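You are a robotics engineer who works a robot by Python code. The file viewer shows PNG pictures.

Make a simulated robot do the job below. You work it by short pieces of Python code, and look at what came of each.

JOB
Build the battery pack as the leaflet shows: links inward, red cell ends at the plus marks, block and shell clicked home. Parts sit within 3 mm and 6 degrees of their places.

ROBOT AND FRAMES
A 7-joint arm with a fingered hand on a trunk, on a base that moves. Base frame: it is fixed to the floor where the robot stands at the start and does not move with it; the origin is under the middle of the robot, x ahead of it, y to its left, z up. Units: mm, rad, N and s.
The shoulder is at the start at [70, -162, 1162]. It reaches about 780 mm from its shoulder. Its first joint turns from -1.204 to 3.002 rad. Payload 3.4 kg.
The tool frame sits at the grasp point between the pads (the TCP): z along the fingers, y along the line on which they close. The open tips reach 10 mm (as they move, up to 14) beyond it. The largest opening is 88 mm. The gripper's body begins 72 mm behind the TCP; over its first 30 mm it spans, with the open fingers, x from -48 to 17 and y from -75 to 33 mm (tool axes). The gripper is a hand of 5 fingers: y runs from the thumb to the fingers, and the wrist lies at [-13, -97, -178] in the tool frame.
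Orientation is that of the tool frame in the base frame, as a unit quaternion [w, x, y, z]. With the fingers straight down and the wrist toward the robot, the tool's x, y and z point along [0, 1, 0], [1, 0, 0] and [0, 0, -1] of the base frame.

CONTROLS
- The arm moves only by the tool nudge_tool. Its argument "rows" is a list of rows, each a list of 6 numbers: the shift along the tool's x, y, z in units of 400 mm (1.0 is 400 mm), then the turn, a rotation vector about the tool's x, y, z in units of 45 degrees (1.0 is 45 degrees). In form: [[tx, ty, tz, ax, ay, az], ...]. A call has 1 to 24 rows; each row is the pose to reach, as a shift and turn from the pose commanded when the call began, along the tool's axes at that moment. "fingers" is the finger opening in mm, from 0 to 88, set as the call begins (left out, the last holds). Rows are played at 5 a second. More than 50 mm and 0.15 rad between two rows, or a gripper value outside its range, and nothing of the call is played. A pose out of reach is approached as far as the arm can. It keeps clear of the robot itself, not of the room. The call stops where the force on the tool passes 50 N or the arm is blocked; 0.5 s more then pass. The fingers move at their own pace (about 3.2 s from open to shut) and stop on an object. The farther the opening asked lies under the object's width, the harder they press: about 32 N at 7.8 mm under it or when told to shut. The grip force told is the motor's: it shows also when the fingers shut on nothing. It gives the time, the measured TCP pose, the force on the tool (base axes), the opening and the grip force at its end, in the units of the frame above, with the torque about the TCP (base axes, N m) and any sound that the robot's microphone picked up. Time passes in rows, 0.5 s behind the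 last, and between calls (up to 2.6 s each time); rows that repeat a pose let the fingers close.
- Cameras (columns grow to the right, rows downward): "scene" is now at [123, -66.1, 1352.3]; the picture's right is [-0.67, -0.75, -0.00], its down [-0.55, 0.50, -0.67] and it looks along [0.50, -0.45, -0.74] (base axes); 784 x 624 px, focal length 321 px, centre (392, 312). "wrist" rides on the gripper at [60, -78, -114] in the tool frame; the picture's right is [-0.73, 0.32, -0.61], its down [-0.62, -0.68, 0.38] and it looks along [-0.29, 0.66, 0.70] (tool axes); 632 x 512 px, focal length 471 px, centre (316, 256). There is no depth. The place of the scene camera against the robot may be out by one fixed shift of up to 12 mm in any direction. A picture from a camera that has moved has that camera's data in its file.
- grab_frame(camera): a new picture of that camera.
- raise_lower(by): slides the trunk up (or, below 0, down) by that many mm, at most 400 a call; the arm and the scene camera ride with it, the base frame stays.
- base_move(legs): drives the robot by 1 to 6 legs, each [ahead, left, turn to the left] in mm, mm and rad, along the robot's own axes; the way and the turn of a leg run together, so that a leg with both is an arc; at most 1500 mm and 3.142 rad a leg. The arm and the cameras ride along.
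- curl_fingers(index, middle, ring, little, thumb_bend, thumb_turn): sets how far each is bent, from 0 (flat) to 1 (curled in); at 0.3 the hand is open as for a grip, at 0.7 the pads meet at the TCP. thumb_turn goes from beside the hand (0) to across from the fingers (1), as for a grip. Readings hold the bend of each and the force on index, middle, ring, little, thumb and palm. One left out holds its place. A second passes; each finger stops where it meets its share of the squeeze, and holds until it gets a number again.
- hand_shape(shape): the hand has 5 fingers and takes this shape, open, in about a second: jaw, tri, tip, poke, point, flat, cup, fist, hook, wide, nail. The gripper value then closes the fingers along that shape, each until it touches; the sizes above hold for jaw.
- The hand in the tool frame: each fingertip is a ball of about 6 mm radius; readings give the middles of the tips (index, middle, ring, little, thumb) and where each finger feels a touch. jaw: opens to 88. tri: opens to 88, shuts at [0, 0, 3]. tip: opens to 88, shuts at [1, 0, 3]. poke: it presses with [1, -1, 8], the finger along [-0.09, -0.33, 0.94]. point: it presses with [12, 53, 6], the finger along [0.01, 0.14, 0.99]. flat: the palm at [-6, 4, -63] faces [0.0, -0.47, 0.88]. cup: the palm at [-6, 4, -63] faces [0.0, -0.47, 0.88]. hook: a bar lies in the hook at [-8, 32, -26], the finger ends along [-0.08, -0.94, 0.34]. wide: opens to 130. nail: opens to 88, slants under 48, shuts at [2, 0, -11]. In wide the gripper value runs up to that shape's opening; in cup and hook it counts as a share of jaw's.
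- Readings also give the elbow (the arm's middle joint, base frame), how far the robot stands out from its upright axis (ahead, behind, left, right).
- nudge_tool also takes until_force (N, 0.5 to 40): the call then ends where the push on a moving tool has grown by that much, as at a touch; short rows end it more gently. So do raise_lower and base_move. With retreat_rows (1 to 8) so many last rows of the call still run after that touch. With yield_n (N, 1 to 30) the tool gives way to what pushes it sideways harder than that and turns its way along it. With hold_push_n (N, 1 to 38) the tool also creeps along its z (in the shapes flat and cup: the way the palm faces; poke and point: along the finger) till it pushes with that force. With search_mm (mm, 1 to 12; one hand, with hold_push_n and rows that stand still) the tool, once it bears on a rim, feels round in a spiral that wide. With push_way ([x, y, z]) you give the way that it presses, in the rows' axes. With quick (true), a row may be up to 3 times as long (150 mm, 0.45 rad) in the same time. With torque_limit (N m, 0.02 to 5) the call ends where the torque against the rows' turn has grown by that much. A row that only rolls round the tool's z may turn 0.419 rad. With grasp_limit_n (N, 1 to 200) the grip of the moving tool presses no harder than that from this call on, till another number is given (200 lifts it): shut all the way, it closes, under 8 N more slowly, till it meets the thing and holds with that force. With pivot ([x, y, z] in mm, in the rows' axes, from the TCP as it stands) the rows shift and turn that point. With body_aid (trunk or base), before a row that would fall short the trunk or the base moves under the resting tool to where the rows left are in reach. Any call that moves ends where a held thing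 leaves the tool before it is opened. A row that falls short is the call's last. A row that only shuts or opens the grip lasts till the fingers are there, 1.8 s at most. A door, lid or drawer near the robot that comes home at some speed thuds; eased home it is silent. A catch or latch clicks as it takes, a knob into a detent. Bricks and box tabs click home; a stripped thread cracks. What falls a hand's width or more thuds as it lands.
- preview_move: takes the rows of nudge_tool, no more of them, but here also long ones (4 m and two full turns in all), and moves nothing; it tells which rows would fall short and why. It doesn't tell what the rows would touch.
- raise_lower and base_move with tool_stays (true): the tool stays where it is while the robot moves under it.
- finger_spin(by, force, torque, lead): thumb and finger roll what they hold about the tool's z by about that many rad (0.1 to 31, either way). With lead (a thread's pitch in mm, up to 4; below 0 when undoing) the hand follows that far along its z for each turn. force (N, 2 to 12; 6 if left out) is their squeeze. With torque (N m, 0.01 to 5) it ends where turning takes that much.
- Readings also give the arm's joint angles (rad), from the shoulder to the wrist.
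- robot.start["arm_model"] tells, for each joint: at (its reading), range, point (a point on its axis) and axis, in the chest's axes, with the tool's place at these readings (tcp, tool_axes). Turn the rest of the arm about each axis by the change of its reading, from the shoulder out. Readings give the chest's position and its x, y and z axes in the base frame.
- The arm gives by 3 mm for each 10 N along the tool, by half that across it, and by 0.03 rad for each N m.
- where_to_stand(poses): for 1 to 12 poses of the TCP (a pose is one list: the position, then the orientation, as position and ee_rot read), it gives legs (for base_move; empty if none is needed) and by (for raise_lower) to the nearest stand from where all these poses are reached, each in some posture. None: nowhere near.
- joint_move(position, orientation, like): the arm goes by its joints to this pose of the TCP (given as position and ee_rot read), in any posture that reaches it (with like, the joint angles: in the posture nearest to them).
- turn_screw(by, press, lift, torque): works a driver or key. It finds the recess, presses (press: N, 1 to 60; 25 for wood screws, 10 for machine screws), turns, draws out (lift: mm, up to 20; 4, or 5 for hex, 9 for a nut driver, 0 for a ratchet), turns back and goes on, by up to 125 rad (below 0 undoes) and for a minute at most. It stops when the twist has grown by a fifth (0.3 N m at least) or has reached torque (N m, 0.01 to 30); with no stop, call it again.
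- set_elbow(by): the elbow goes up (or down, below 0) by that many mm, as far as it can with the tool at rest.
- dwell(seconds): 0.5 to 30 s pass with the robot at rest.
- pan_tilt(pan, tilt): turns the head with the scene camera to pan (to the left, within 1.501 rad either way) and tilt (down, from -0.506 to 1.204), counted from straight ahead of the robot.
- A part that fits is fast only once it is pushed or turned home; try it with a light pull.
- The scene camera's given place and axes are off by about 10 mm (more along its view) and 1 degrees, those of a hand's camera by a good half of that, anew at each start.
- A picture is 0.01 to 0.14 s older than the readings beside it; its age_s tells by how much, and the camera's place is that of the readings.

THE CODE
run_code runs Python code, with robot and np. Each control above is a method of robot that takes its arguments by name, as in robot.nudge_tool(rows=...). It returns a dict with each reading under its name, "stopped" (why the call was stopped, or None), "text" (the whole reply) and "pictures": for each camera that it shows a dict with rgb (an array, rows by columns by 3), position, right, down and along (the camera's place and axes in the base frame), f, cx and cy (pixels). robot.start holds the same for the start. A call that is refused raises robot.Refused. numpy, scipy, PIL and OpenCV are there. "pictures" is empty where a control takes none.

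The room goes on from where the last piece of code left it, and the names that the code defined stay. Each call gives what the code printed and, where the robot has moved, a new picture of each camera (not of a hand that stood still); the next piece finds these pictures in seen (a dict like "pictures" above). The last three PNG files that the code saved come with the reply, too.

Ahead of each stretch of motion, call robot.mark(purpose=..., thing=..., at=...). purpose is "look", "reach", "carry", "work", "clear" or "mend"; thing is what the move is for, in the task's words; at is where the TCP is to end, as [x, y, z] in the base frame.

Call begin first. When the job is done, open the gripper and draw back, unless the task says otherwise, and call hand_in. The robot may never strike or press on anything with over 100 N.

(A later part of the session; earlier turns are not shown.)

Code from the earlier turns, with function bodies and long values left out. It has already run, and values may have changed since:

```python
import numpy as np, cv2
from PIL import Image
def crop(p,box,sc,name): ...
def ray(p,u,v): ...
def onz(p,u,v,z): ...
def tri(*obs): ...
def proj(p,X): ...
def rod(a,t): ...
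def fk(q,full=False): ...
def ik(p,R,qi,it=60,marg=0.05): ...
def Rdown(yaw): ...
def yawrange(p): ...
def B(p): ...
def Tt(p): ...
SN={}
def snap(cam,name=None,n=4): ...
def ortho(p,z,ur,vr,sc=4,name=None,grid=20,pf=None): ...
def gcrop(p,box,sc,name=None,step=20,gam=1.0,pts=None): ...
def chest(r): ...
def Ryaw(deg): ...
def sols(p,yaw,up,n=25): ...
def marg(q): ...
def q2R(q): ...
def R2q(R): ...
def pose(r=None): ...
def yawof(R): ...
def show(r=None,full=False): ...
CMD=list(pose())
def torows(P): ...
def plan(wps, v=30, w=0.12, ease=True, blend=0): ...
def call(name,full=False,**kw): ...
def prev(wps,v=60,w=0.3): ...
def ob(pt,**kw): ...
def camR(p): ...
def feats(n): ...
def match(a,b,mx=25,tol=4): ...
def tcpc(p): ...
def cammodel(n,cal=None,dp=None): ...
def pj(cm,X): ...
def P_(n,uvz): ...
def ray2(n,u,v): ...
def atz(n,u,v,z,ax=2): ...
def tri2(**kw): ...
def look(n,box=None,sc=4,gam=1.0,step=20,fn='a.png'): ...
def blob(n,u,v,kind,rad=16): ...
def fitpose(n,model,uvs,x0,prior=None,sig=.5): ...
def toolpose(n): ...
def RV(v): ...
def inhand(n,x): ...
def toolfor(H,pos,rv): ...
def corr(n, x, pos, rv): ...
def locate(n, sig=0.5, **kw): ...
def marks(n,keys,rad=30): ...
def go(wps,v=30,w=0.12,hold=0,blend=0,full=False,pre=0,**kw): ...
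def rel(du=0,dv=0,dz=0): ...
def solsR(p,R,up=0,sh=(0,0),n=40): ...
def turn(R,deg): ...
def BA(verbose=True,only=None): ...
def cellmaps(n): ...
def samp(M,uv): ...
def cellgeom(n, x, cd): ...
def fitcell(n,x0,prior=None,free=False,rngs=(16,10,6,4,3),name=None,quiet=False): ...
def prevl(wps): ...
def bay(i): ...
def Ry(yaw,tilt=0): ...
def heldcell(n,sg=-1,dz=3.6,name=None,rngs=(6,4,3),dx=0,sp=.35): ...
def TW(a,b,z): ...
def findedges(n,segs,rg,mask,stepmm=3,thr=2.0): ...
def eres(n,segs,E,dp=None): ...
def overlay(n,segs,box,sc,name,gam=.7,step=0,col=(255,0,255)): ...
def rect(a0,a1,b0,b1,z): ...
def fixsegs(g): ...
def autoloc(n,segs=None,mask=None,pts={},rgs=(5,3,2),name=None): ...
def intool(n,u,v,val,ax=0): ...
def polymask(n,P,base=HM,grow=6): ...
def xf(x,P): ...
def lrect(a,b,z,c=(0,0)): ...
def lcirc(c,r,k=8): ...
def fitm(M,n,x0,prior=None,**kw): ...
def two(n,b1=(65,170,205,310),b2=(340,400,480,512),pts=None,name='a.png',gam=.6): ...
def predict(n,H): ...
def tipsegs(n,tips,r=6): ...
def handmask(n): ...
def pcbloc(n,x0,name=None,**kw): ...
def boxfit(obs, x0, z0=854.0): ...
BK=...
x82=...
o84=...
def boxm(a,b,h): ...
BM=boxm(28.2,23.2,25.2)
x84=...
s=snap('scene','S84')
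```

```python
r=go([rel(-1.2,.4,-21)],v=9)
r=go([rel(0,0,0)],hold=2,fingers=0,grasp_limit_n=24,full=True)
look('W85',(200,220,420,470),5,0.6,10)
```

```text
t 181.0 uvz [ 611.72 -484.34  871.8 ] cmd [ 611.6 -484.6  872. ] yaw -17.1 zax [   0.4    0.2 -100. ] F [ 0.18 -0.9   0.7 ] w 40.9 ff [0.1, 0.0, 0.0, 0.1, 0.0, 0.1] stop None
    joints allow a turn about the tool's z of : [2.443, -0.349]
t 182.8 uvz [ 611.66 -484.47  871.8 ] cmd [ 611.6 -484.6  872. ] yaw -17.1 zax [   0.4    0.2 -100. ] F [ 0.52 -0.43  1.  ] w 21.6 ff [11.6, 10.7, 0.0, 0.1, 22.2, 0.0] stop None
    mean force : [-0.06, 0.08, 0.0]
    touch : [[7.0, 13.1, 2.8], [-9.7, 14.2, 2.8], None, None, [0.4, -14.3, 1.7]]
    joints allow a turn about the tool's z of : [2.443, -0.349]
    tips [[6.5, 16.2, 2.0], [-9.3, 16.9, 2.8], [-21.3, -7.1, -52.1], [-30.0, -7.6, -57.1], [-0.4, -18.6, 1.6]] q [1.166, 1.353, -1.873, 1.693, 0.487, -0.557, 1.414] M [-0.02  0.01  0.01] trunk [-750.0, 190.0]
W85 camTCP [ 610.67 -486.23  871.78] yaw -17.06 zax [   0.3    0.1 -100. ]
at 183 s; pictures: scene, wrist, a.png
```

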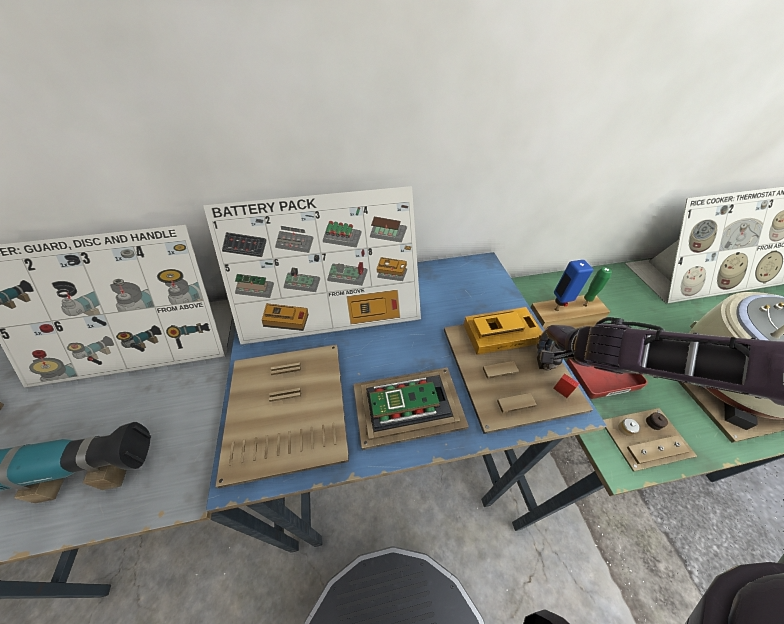

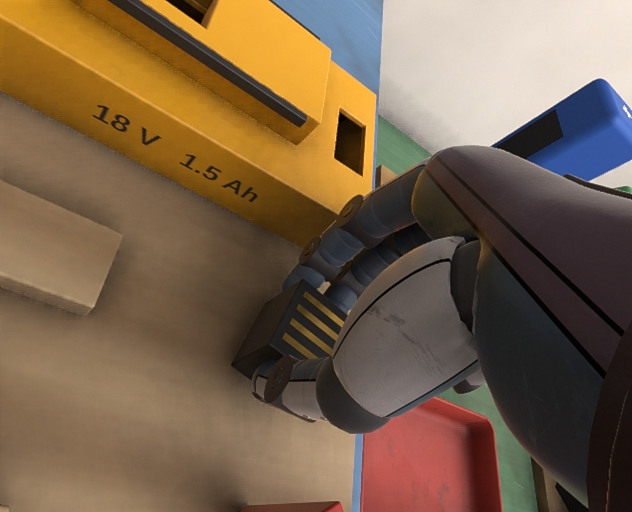

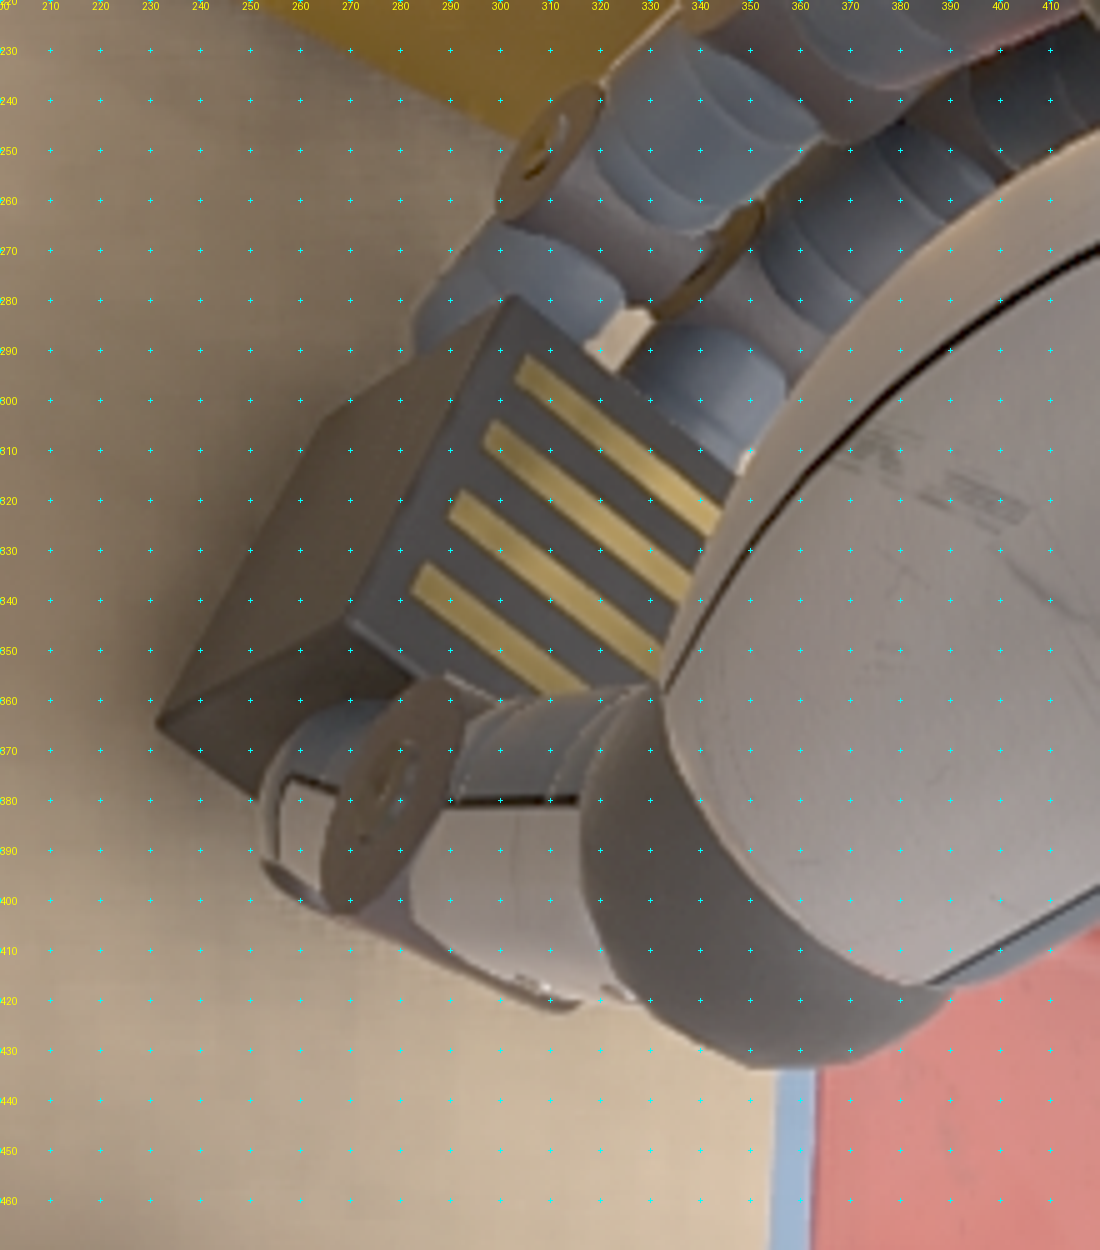

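```python
pk85=dict(NLb=(231,364.7),FLb=(265,303.5),FLt=(302.5,278.5),NLt=(269.3,344))
x85=fitm(BM,'W85',x84,prior=lambda x:np.r_[(x[2]-854.3)/.6,x[3:5]/.3],**pk85)
Hb=inhand('W85',x85);print(Hb)
SK=xf(x82,np.array([[0.05,17.9,0]]))[0];print(SK)
w=corr('W85',x85,[SK[0],SK[1],893],[0,0,-.5]);print(w[0])
robot.mark(purpose='carry',thing='terminal block',at=B([580,-157.5,899]).tolist())
r=go([rel(0,3,30),(np.array([603,-420,925]),-13),(w[0]+[1,-25,14],w[1]),w],v=30,blend=.8,full=True)
look('W86',(150,220,370,470),5,0.6,10)
```

```text
fit [ 609.07 -487.45  854.16   -0.64    0.05  -17.84] sd [0.29 0.28 0.48 0.24 0.23 0.36] res [-0.6 -0.5 -0.7 -0.3  0.5  0.5  0.7  0.2]
(array([-1.66, -1.22, 17.62]), array([[-0.01,  1.  ,  0.01],
       [ 1.  ,  0.01,  0.  ],
       [ 0.  ,  0.01, -1.  ]]))
[ 580.13 -157.7   881.87]
[ 582.24 -154.62  910.86]
t 186.1 uvz [ 582.42 -155.66  908.1 ] cmd [ 582.24 -154.62  910.86] yaw 0.6 zax [   0.     1.2 -100. ] F [-0.67  0.03  0.6 ] w 21.2 ff [11.1, 12.0, 0.1, 0.1, 23.1, 0.0] stop None
    touch : [[7.3, 14.2, 3.5], [-9.1, 14.2, 2.8], None, None, [-1.1, -14.5, 1.4]]
    joints allow a turn about the tool's z of : [0.0, -1.222]
    tips [[6.5, 16.2, 2.0], [-9.3, 16.9, 2.8], [-21.3, -3.6, -54.5], [-31.0, -4.6, -58.8], [-0.9, -17.4, 2.3]] q [1.155, 0.759, -1.813, 2.21, 0.34, -1.375, 1.695] M [-0.02 -0.03  0.01] trunk [-750.0, 190.0]
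W86 camTCP [ 582.75 -156.2   909.19] yaw 0.63 zax [  -0.1    1.1 -100. ]
at 186 s; pictures: scene, wrist, a.png
```

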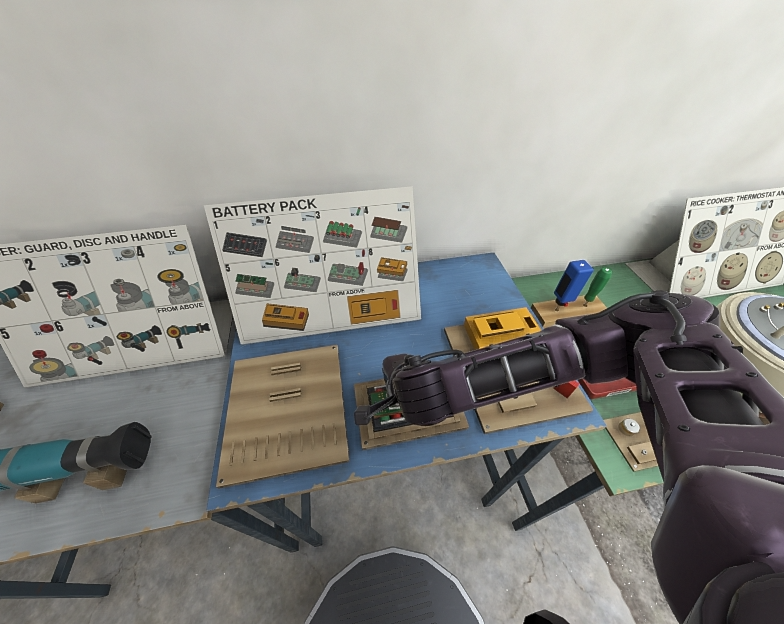

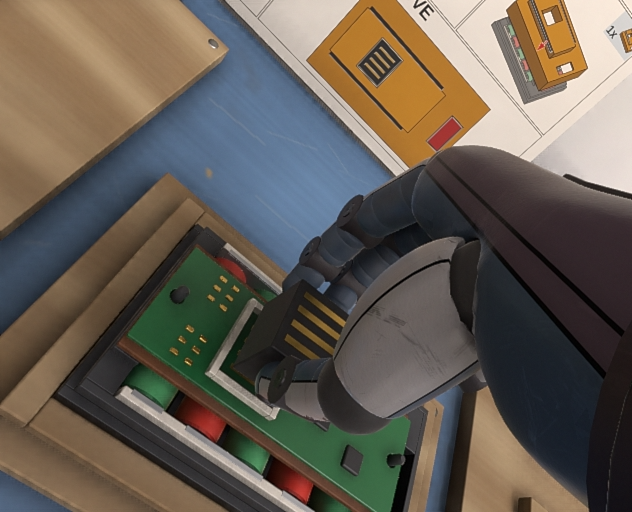

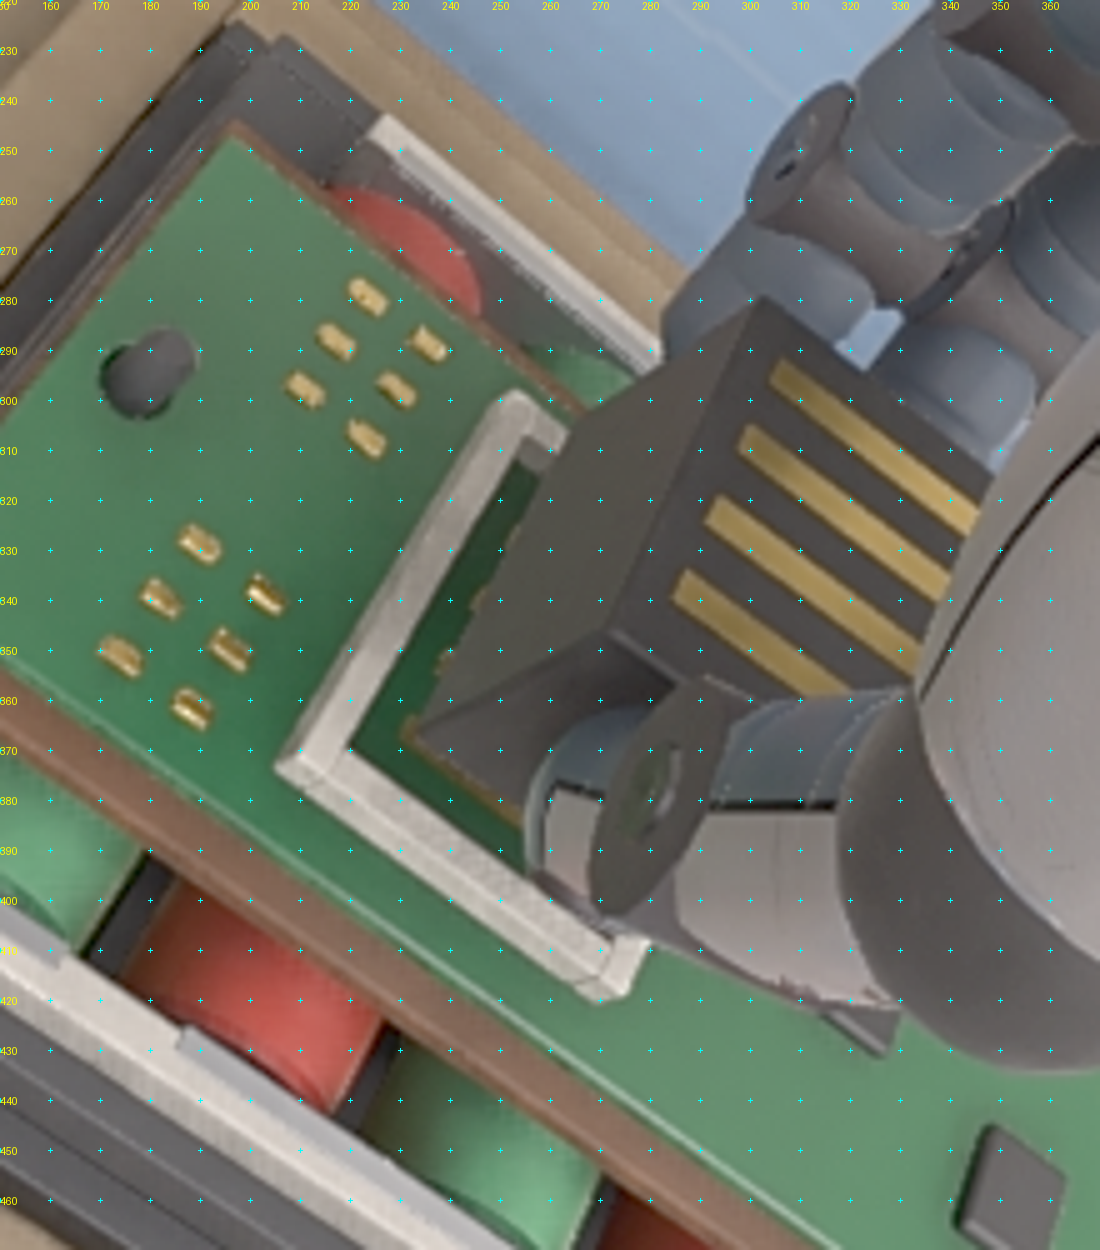

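```python
im=Image.new('RGB',(1440,1040));im.paste(gcrop(SN['W86'],(220,265,310,395),8,None,10,.5),(0,0));im.paste(gcrop(SN['W84'],(225,285,315,415),8,None,10,.5),(720,0));im.save('a.png')
two('W86',(110,230,250,370),(340,390,480,512),name='b.png')
```

```text
at 186 s; pictures: a.png, b.png
```

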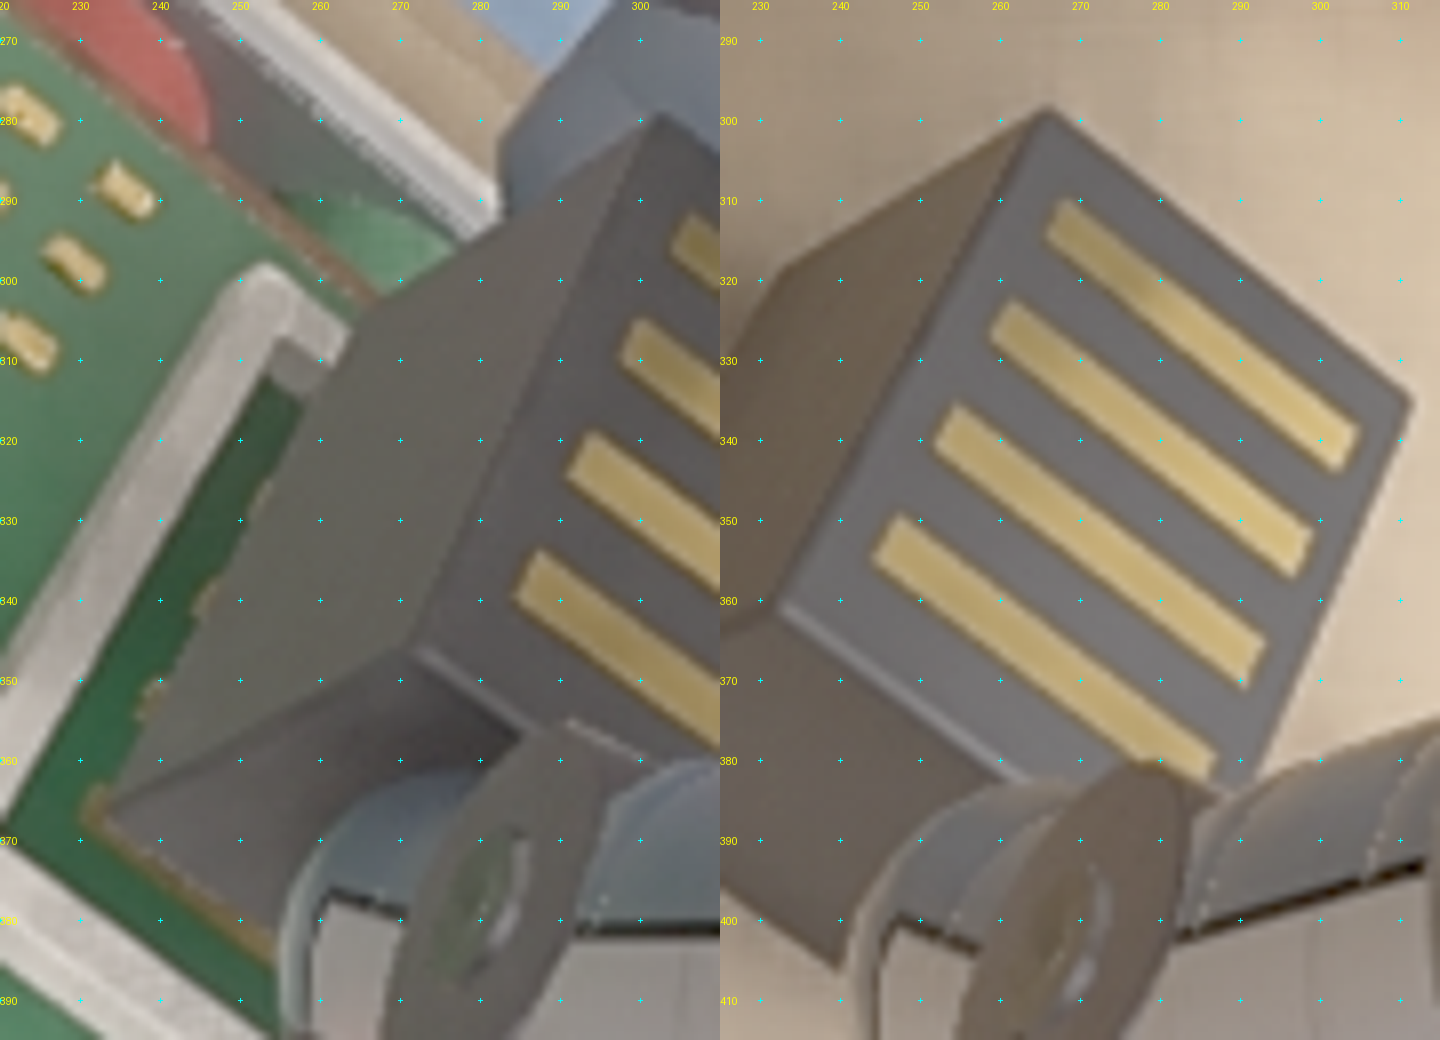

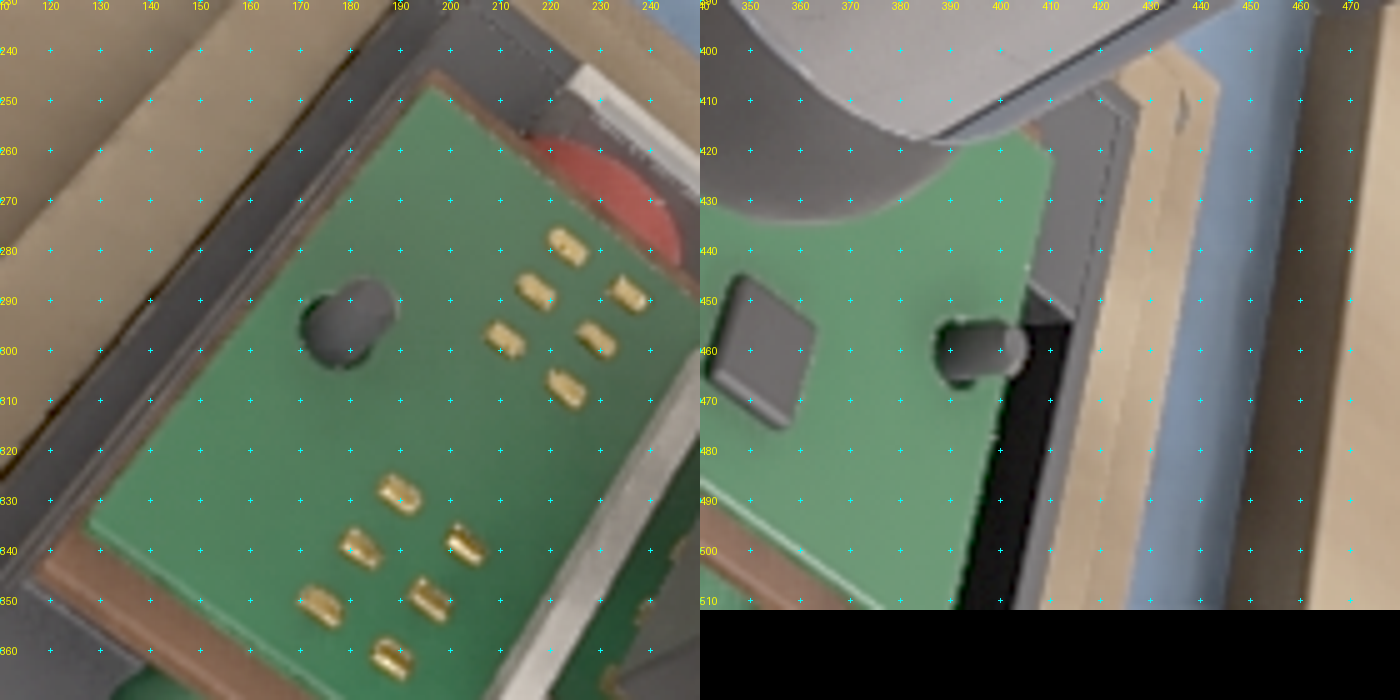

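```python
BM=boxm(27.8,23.3,25.4)
x84=np.array([612.94,-485.97,854,0,0,-17.03])
for k,uv in dict(b1=(266.8,311.9),b2=(260.1,324.6),b3=(253,337.7),b4=(245.5,351.8)).items():
    BM[k]=RV(x84[3:]).T@(atz('W84',*uv,879.4)-x84[:3])
print(BM)
xp=pcbloc('W86',x82,None,HL=(177.5,296.3),FL=(195.7,247.2),NL=(127.5,334),HR=(392,460.3),FR=(410.7,421),sFL=(253,297.5),sNR=(275.3,418.5))
pk86=dict(NLb=(232,366.5),FLb=(265.3,304),FLt=(302.5,279),NLt=(271.3,345.7),b1=(305,293.5),b2=(298.7,307),b3=(292.3,321.4),b4=(285.8,336.4))
def bprior(n):
    return lambda x:np.r_[(inhand(n,x)[0][2]-17.5)/.4,(inhand(n,x)[0][1]+.8)/.8]
x86=fitm(BM,'W86',predict('W86',Hb),prior=bprior('W86'),**pk86);print(inhand('W86',x86))
SK=xf(xp,np.array([[0.05,17.9,0]]))[0];print(SK)
for k,uv in dict(FL=(254.6,307),NR=(272.5,407.5),NL=(219,369.3)).items():print(k,atz('W86',*uv,xp[2]+4.1))
```

```text
{'FLt': (13.9, 11.65, 25.4), 'FLb': (13.9, 11.65, 0.0), 'FRt': (13.9, -11.65, 25.4), 'FRb': (13.9, -11.65, 0.0), 'NLt': (-13.9, 11.65, 25.4), 'NLb': (-13.9, 11.65, 0.0), 'NRt': (-13.9, -11.65, 25.4), 'NRb': (-13.9, -11.65, 0.0), 'b1': array([ 9.44,  8.69, 25.4 ]), 'b2': array([ 3.43,  8.71, 25.4 ]), 'b3': array([-2.53,  8.79, 25.4 ]), 'b4': array([-8.6 ,  8.83, 25.4 ])}
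fit [ 580.78 -175.31  882.12   -0.17    0.31   -0.6 ] sd [0.21 0.12 0.35 0.24 0.45 0.13] res [-0.4 -0.4  0.2  0.1  0.1  0.5 -0.2  0.2  0.1  0.1 -0.  -0.2  0.2 -0.4]
loc W86 [-0.74 -0.43 -0.36] [ 0.1  -0.15  0.12] inl 211 / 225 pts [] TCP [ 582.01 -156.63  908.83]
fit [ 580.15 -175.7   881.71   -0.07    0.16   -0.48] sd [0.21 0.12 0.35 0.24 0.45 0.13] res [-0.4 -0.4  0.2  0.1  0.1  0.5 -0.2  0.2  0.1  0.1 -0.  -0.2  0.2 -0.4]
holes [[ 580.62 -119.69  881.65]
 [ 579.69 -231.69  881.8 ]] pins [ 580.37 -119.83  886.84] [ 579.35 -231.61  887.32]
fit [ 580.88 -158.72  891.73   -1.13   -0.3     1.58] sd [0.27 0.18 0.33 0.34 0.31 0.33] res [ 0.9 -0.6 -0.6  0.1  0.1  0.1  0.4 -0.4 -0.2  0.3 -0.   0.4 -0.2  0.  -0.6  0.1]
(array([-2.28, -1.18, 17.07]), array([[ 0.01,  1.  ,  0.03],
       [ 1.  , -0.01, -0.  ],
       [-0.  ,  0.03, -1.  ]]))
[ 580.35 -157.8   881.69]
FL [ 594.53 -145.5   885.81]
NR [ 565.66 -169.82  885.81]
NL [ 565.46 -145.47  885.81]
at 186 s; pictures: none, as the robot has not moved
```

```python
w=corr('W86',x86,[SK[0]-.1,SK[1],888],[-.2,0,-.4])
r=go([w,(w[0]+[0,0,-6.5],w[1])],v=2.2,w=.02,until_force=5,full=True)
look('W87',(150,220,370,470),5,0.6,10)
```

```text
t 187.6 uvz [ 580.63 -153.82  899.4 ] cmd [ 581.76 -154.03  900.65] yaw -1.4 zax [   0.2    2.8 -100. ] F [ 0.3  -0.19  0.7 ] w 21.2 ff [11.2, 12.1, 0.0, 0.0, 23.0, 0.0] stop None
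    touch : [[6.9, 13.4, 2.9], [-9.2, 14.3, 2.0], None, None, [-0.9, -15.0, 2.0]]
    joints allow a turn about the tool's z of : [0.0, -1.222]
    tips [[6.5, 16.2, 2.0], [-9.3, 16.9, 2.8], [-21.3, -3.6, -54.5], [-31.0, -4.6, -58.8], [-0.9, -17.4, 2.3]] q [1.122, 0.75, -1.808, 2.192, 0.314, -1.381, 1.731] M [ 0.06 -0.01  0.  ] trunk [-750.0, 190.0]
W87 camTCP [ 581.65 -156.87  899.96] yaw -1.33 zax [   0.1    2.5 -100. ]
at 188 s; pictures: scene, wrist, a.png
```

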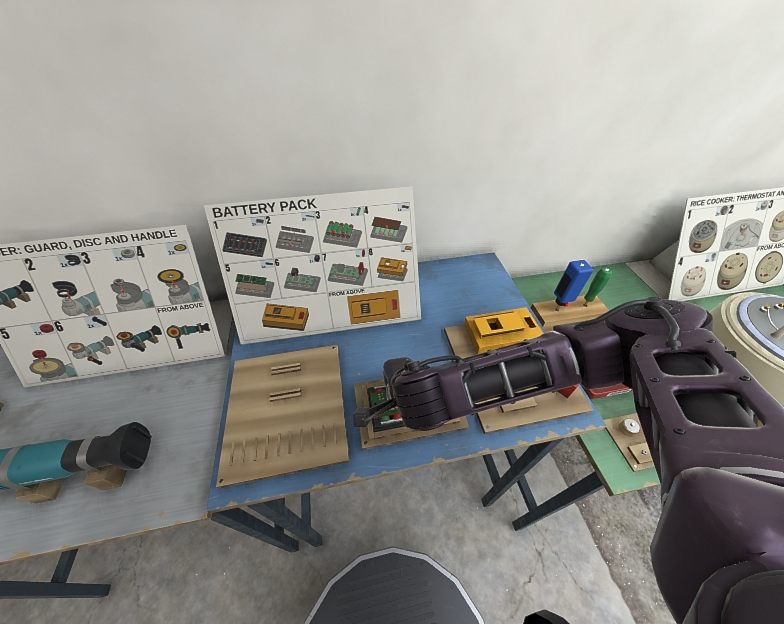

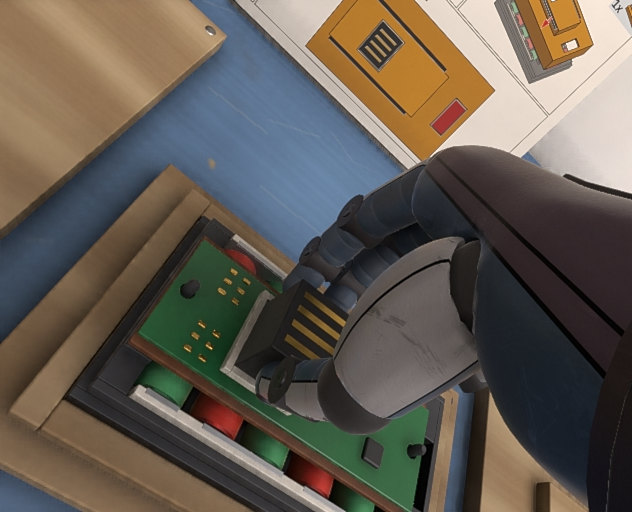

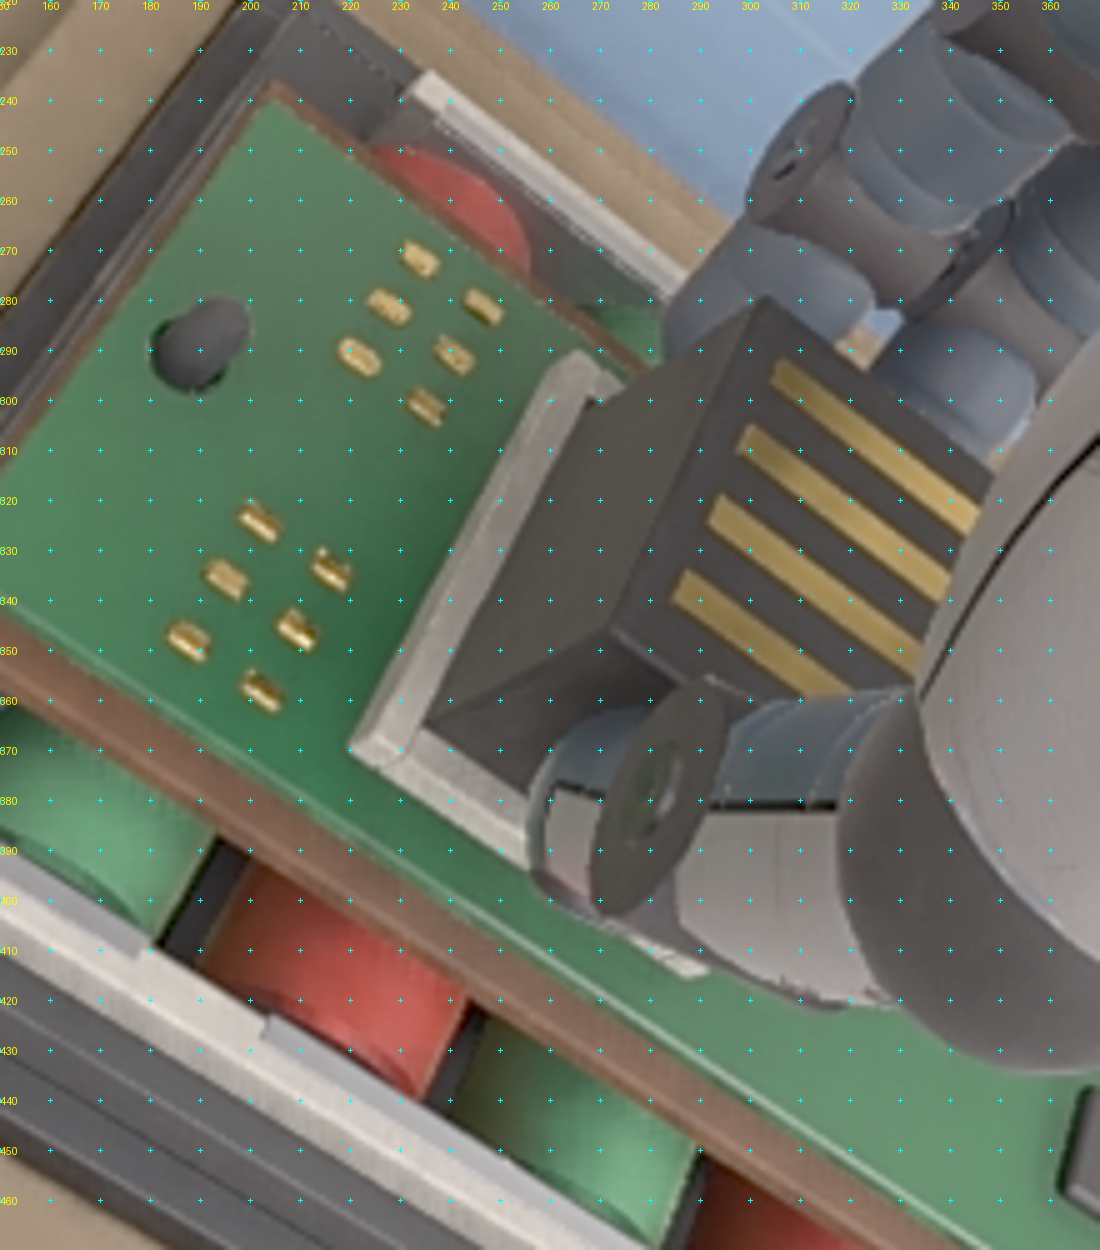

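```python
robot.mark(purpose='work',thing='terminal block',at=B([581.7,-154,897]).tolist())
r=go([rel(0,0,-11)],v=1.6,until_force=20,full=True)
print(r['text'][:400])
look('W88',(150,220,370,470),5,0.6,10)
```

```text
t 189.7 uvz [ 580.52 -155.07  896.  ] cmd [ 581.76 -154.03  889.65] yaw -1.5 zax [   0.1    3.1 -100. ] F [ 0.28 -4.36 18.5 ] w 22.3 ff [12.9, 12.9, 0.0, 0.1, 25.6, 0.1] stop None
    touch : [[5.5, 14.2, 3.4], [-8.7, 13.9, 1.9], None, None, [-1.7, -15.4, 1.9]]
    joints allow a turn about the tool's z of : [0.0, -1.222]
    heard : snap
    tips [[6.1, 15.7, 2.6], [-8.1, 17.0, 1.6], [-21.3, -3.6, -54.5], [-31.0, -4.6, -58.8], [-0.7, -19.3, 1.4]] q [1.112, 0.745, -1.803, 2.175, 0.305, -1.368, 1.731] M [ 0.03  0.03 -0.01] trunk [-750.0, 190.0]
clock: 189.7
position: [469.1, -375.5, 896.0]
ee_rot: [-0.008, 0.844, 0.535, 0.013]
ft_force: [-1.5, -4.1, 18.5]
moment: [0.04, 0.01, -0.01]
grip_width: 22.3
finger_force: 23.8
shape: tri
bend: [0.61, 0.61, 1.0, 1.0, 0.6, 1.0]
finger forces: [12.9, 12.9, 0.0, 0.1, 25.6, 0.1]
fingertips: [[6.1, 15.7, 2.6], [-8.1, 17.0, 1.6], [-21.3, -3.6, -54.5], [-31.0, -4.6, -58.8], [-0.7, -19.3, 1.4]]
touch: [[5
W88 camTCP [ 582.41 -155.66  897.04] yaw -1.53 zax [   0.3    3.1 -100. ]
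at 190 s; pictures: scene, wrist, a.png
```

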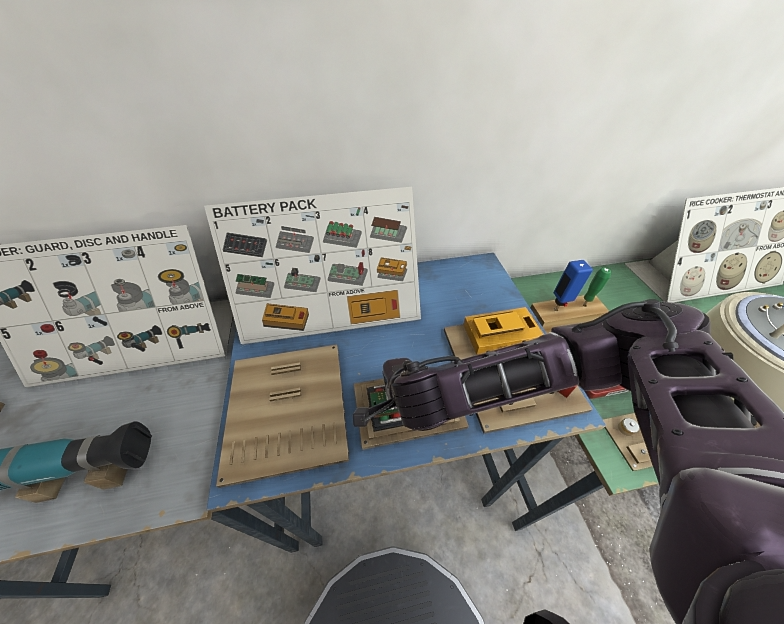

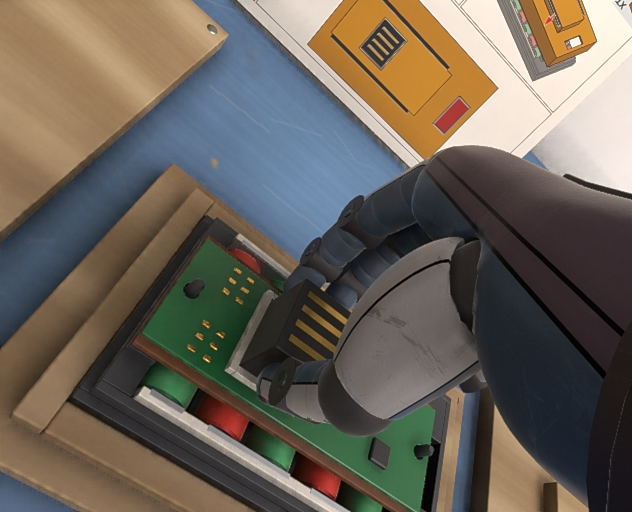

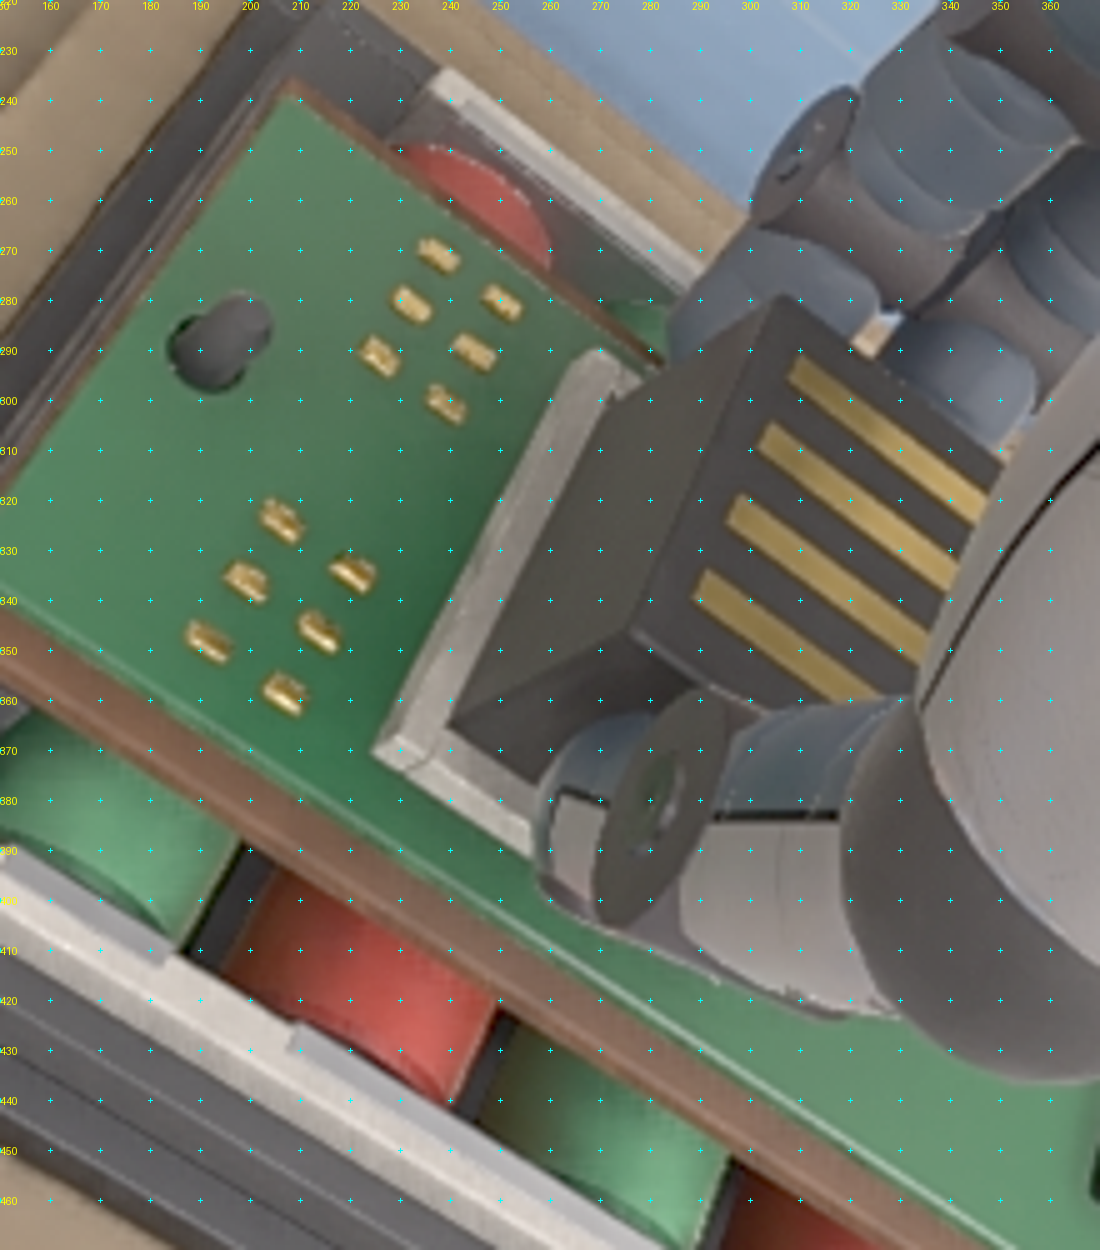

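```python
r=go([rel(0,-.5,9.6)],v=3,full=True)
look('W89',(150,220,370,470),5,0.6,10)
```

```text
t 190.8 uvz [ 579.85 -154.28  898.7 ] cmd [ 581.76 -154.53  899.25] yaw -1.3 zax [  -0.6    3.1 -100. ] F [ 0.6  -0.61  1.8 ] w 22.0 ff [12.4, 11.7, 0.1, 0.0, 23.2, 0.0] stop None
    touch : [[6.0, 13.9, 2.8], [-8.1, 13.8, 3.1], None, None, [-1.3, -15.3, 2.5]]
    joints allow a turn about the tool's z of : [0.0, -1.222]
    tips [[5.9, 16.7, 2.8], [-7.6, 17.3, 2.7], [-21.3, -3.6, -54.5], [-31.0, -4.6, -58.8], [-0.7, -19.3, 1.4]] q [1.114, 0.75, -1.798, 2.185, 0.318, -1.375, 1.724] M [ 0.02 -0.02  0.04] trunk [-750.0, 190.0]
W89 camTCP [ 582.07 -155.89  898.07] yaw -1.42 zax [  -0.4    2.8 -100. ]
at 191 s; pictures: scene, wrist, a.png
```

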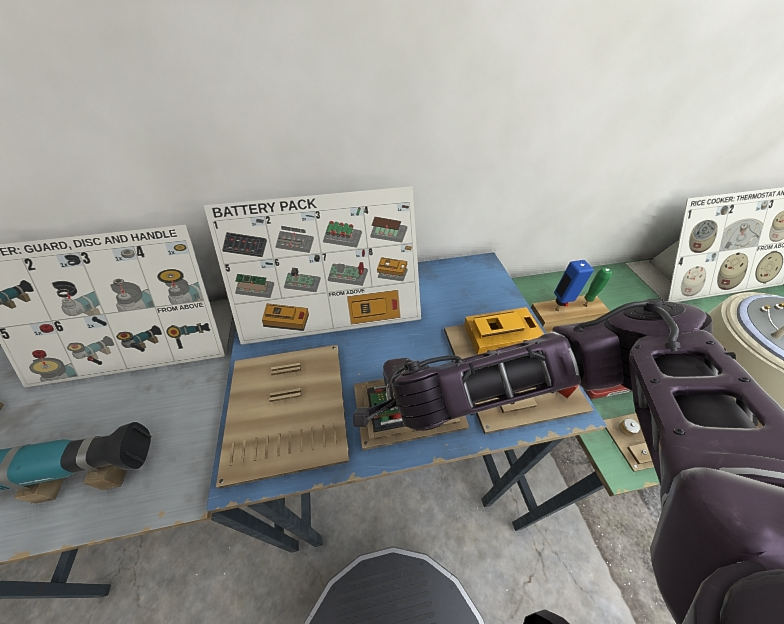

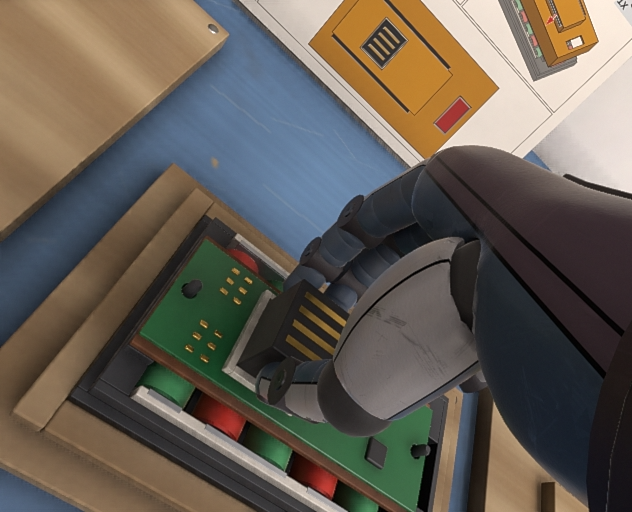

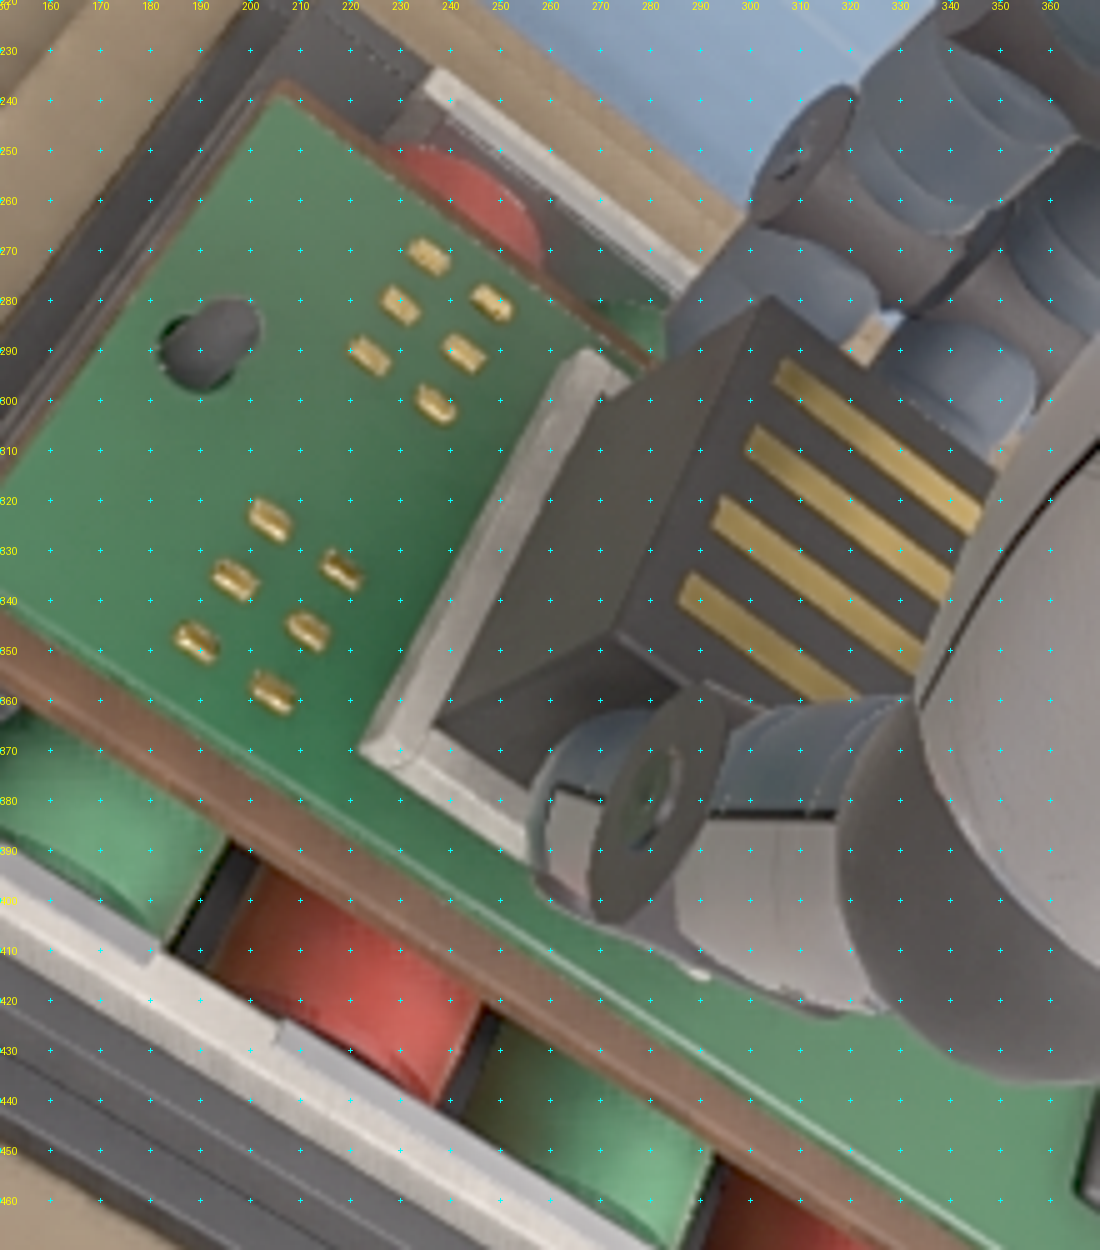

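```python
r=go([rel(0,0,2.5)],v=1.3,until_force=4,hold=1,full=True)
look('W90');two('W90',(160,260,300,400),(340,390,480,512));two('W89',(160,260,300,400),(340,390,480,512),name='b.png')
```

```text
t 191.7 uvz [ 579.57 -154.4   899.4 ] cmd [ 581.76 -154.53  901.75] yaw -1.3 zax [  -0.4    2.9 -100. ] F [ 1.07 -0.19  0.1 ] w 21.9 ff [12.2, 11.4, 0.0, 0.0, 22.7, 0.1] stop None
    touch : [[6.3, 14.7, 3.1], [-8.3, 13.5, 2.8], None, None, [-1.0, -14.8, 2.2]]
    joints allow a turn about the tool's z of : [0.0, -1.222]
    tips [[5.9, 16.7, 2.8], [-7.6, 17.3, 2.7], [-21.3, -3.6, -54.5], [-31.0, -4.6, -58.8], [-0.7, -19.3, 1.4]] q [1.115, 0.752, -1.798, 2.189, 0.321, -1.377, 1.723] M [-0.02 -0.04 -0.04] trunk [-750.0, 190.0]
W90 camTCP [ 581.61 -154.86  900.48] yaw -1.42 zax [  -0.5    2.7 -100. ]
at 192 s; pictures: scene, wrist, a.png, b.png
```

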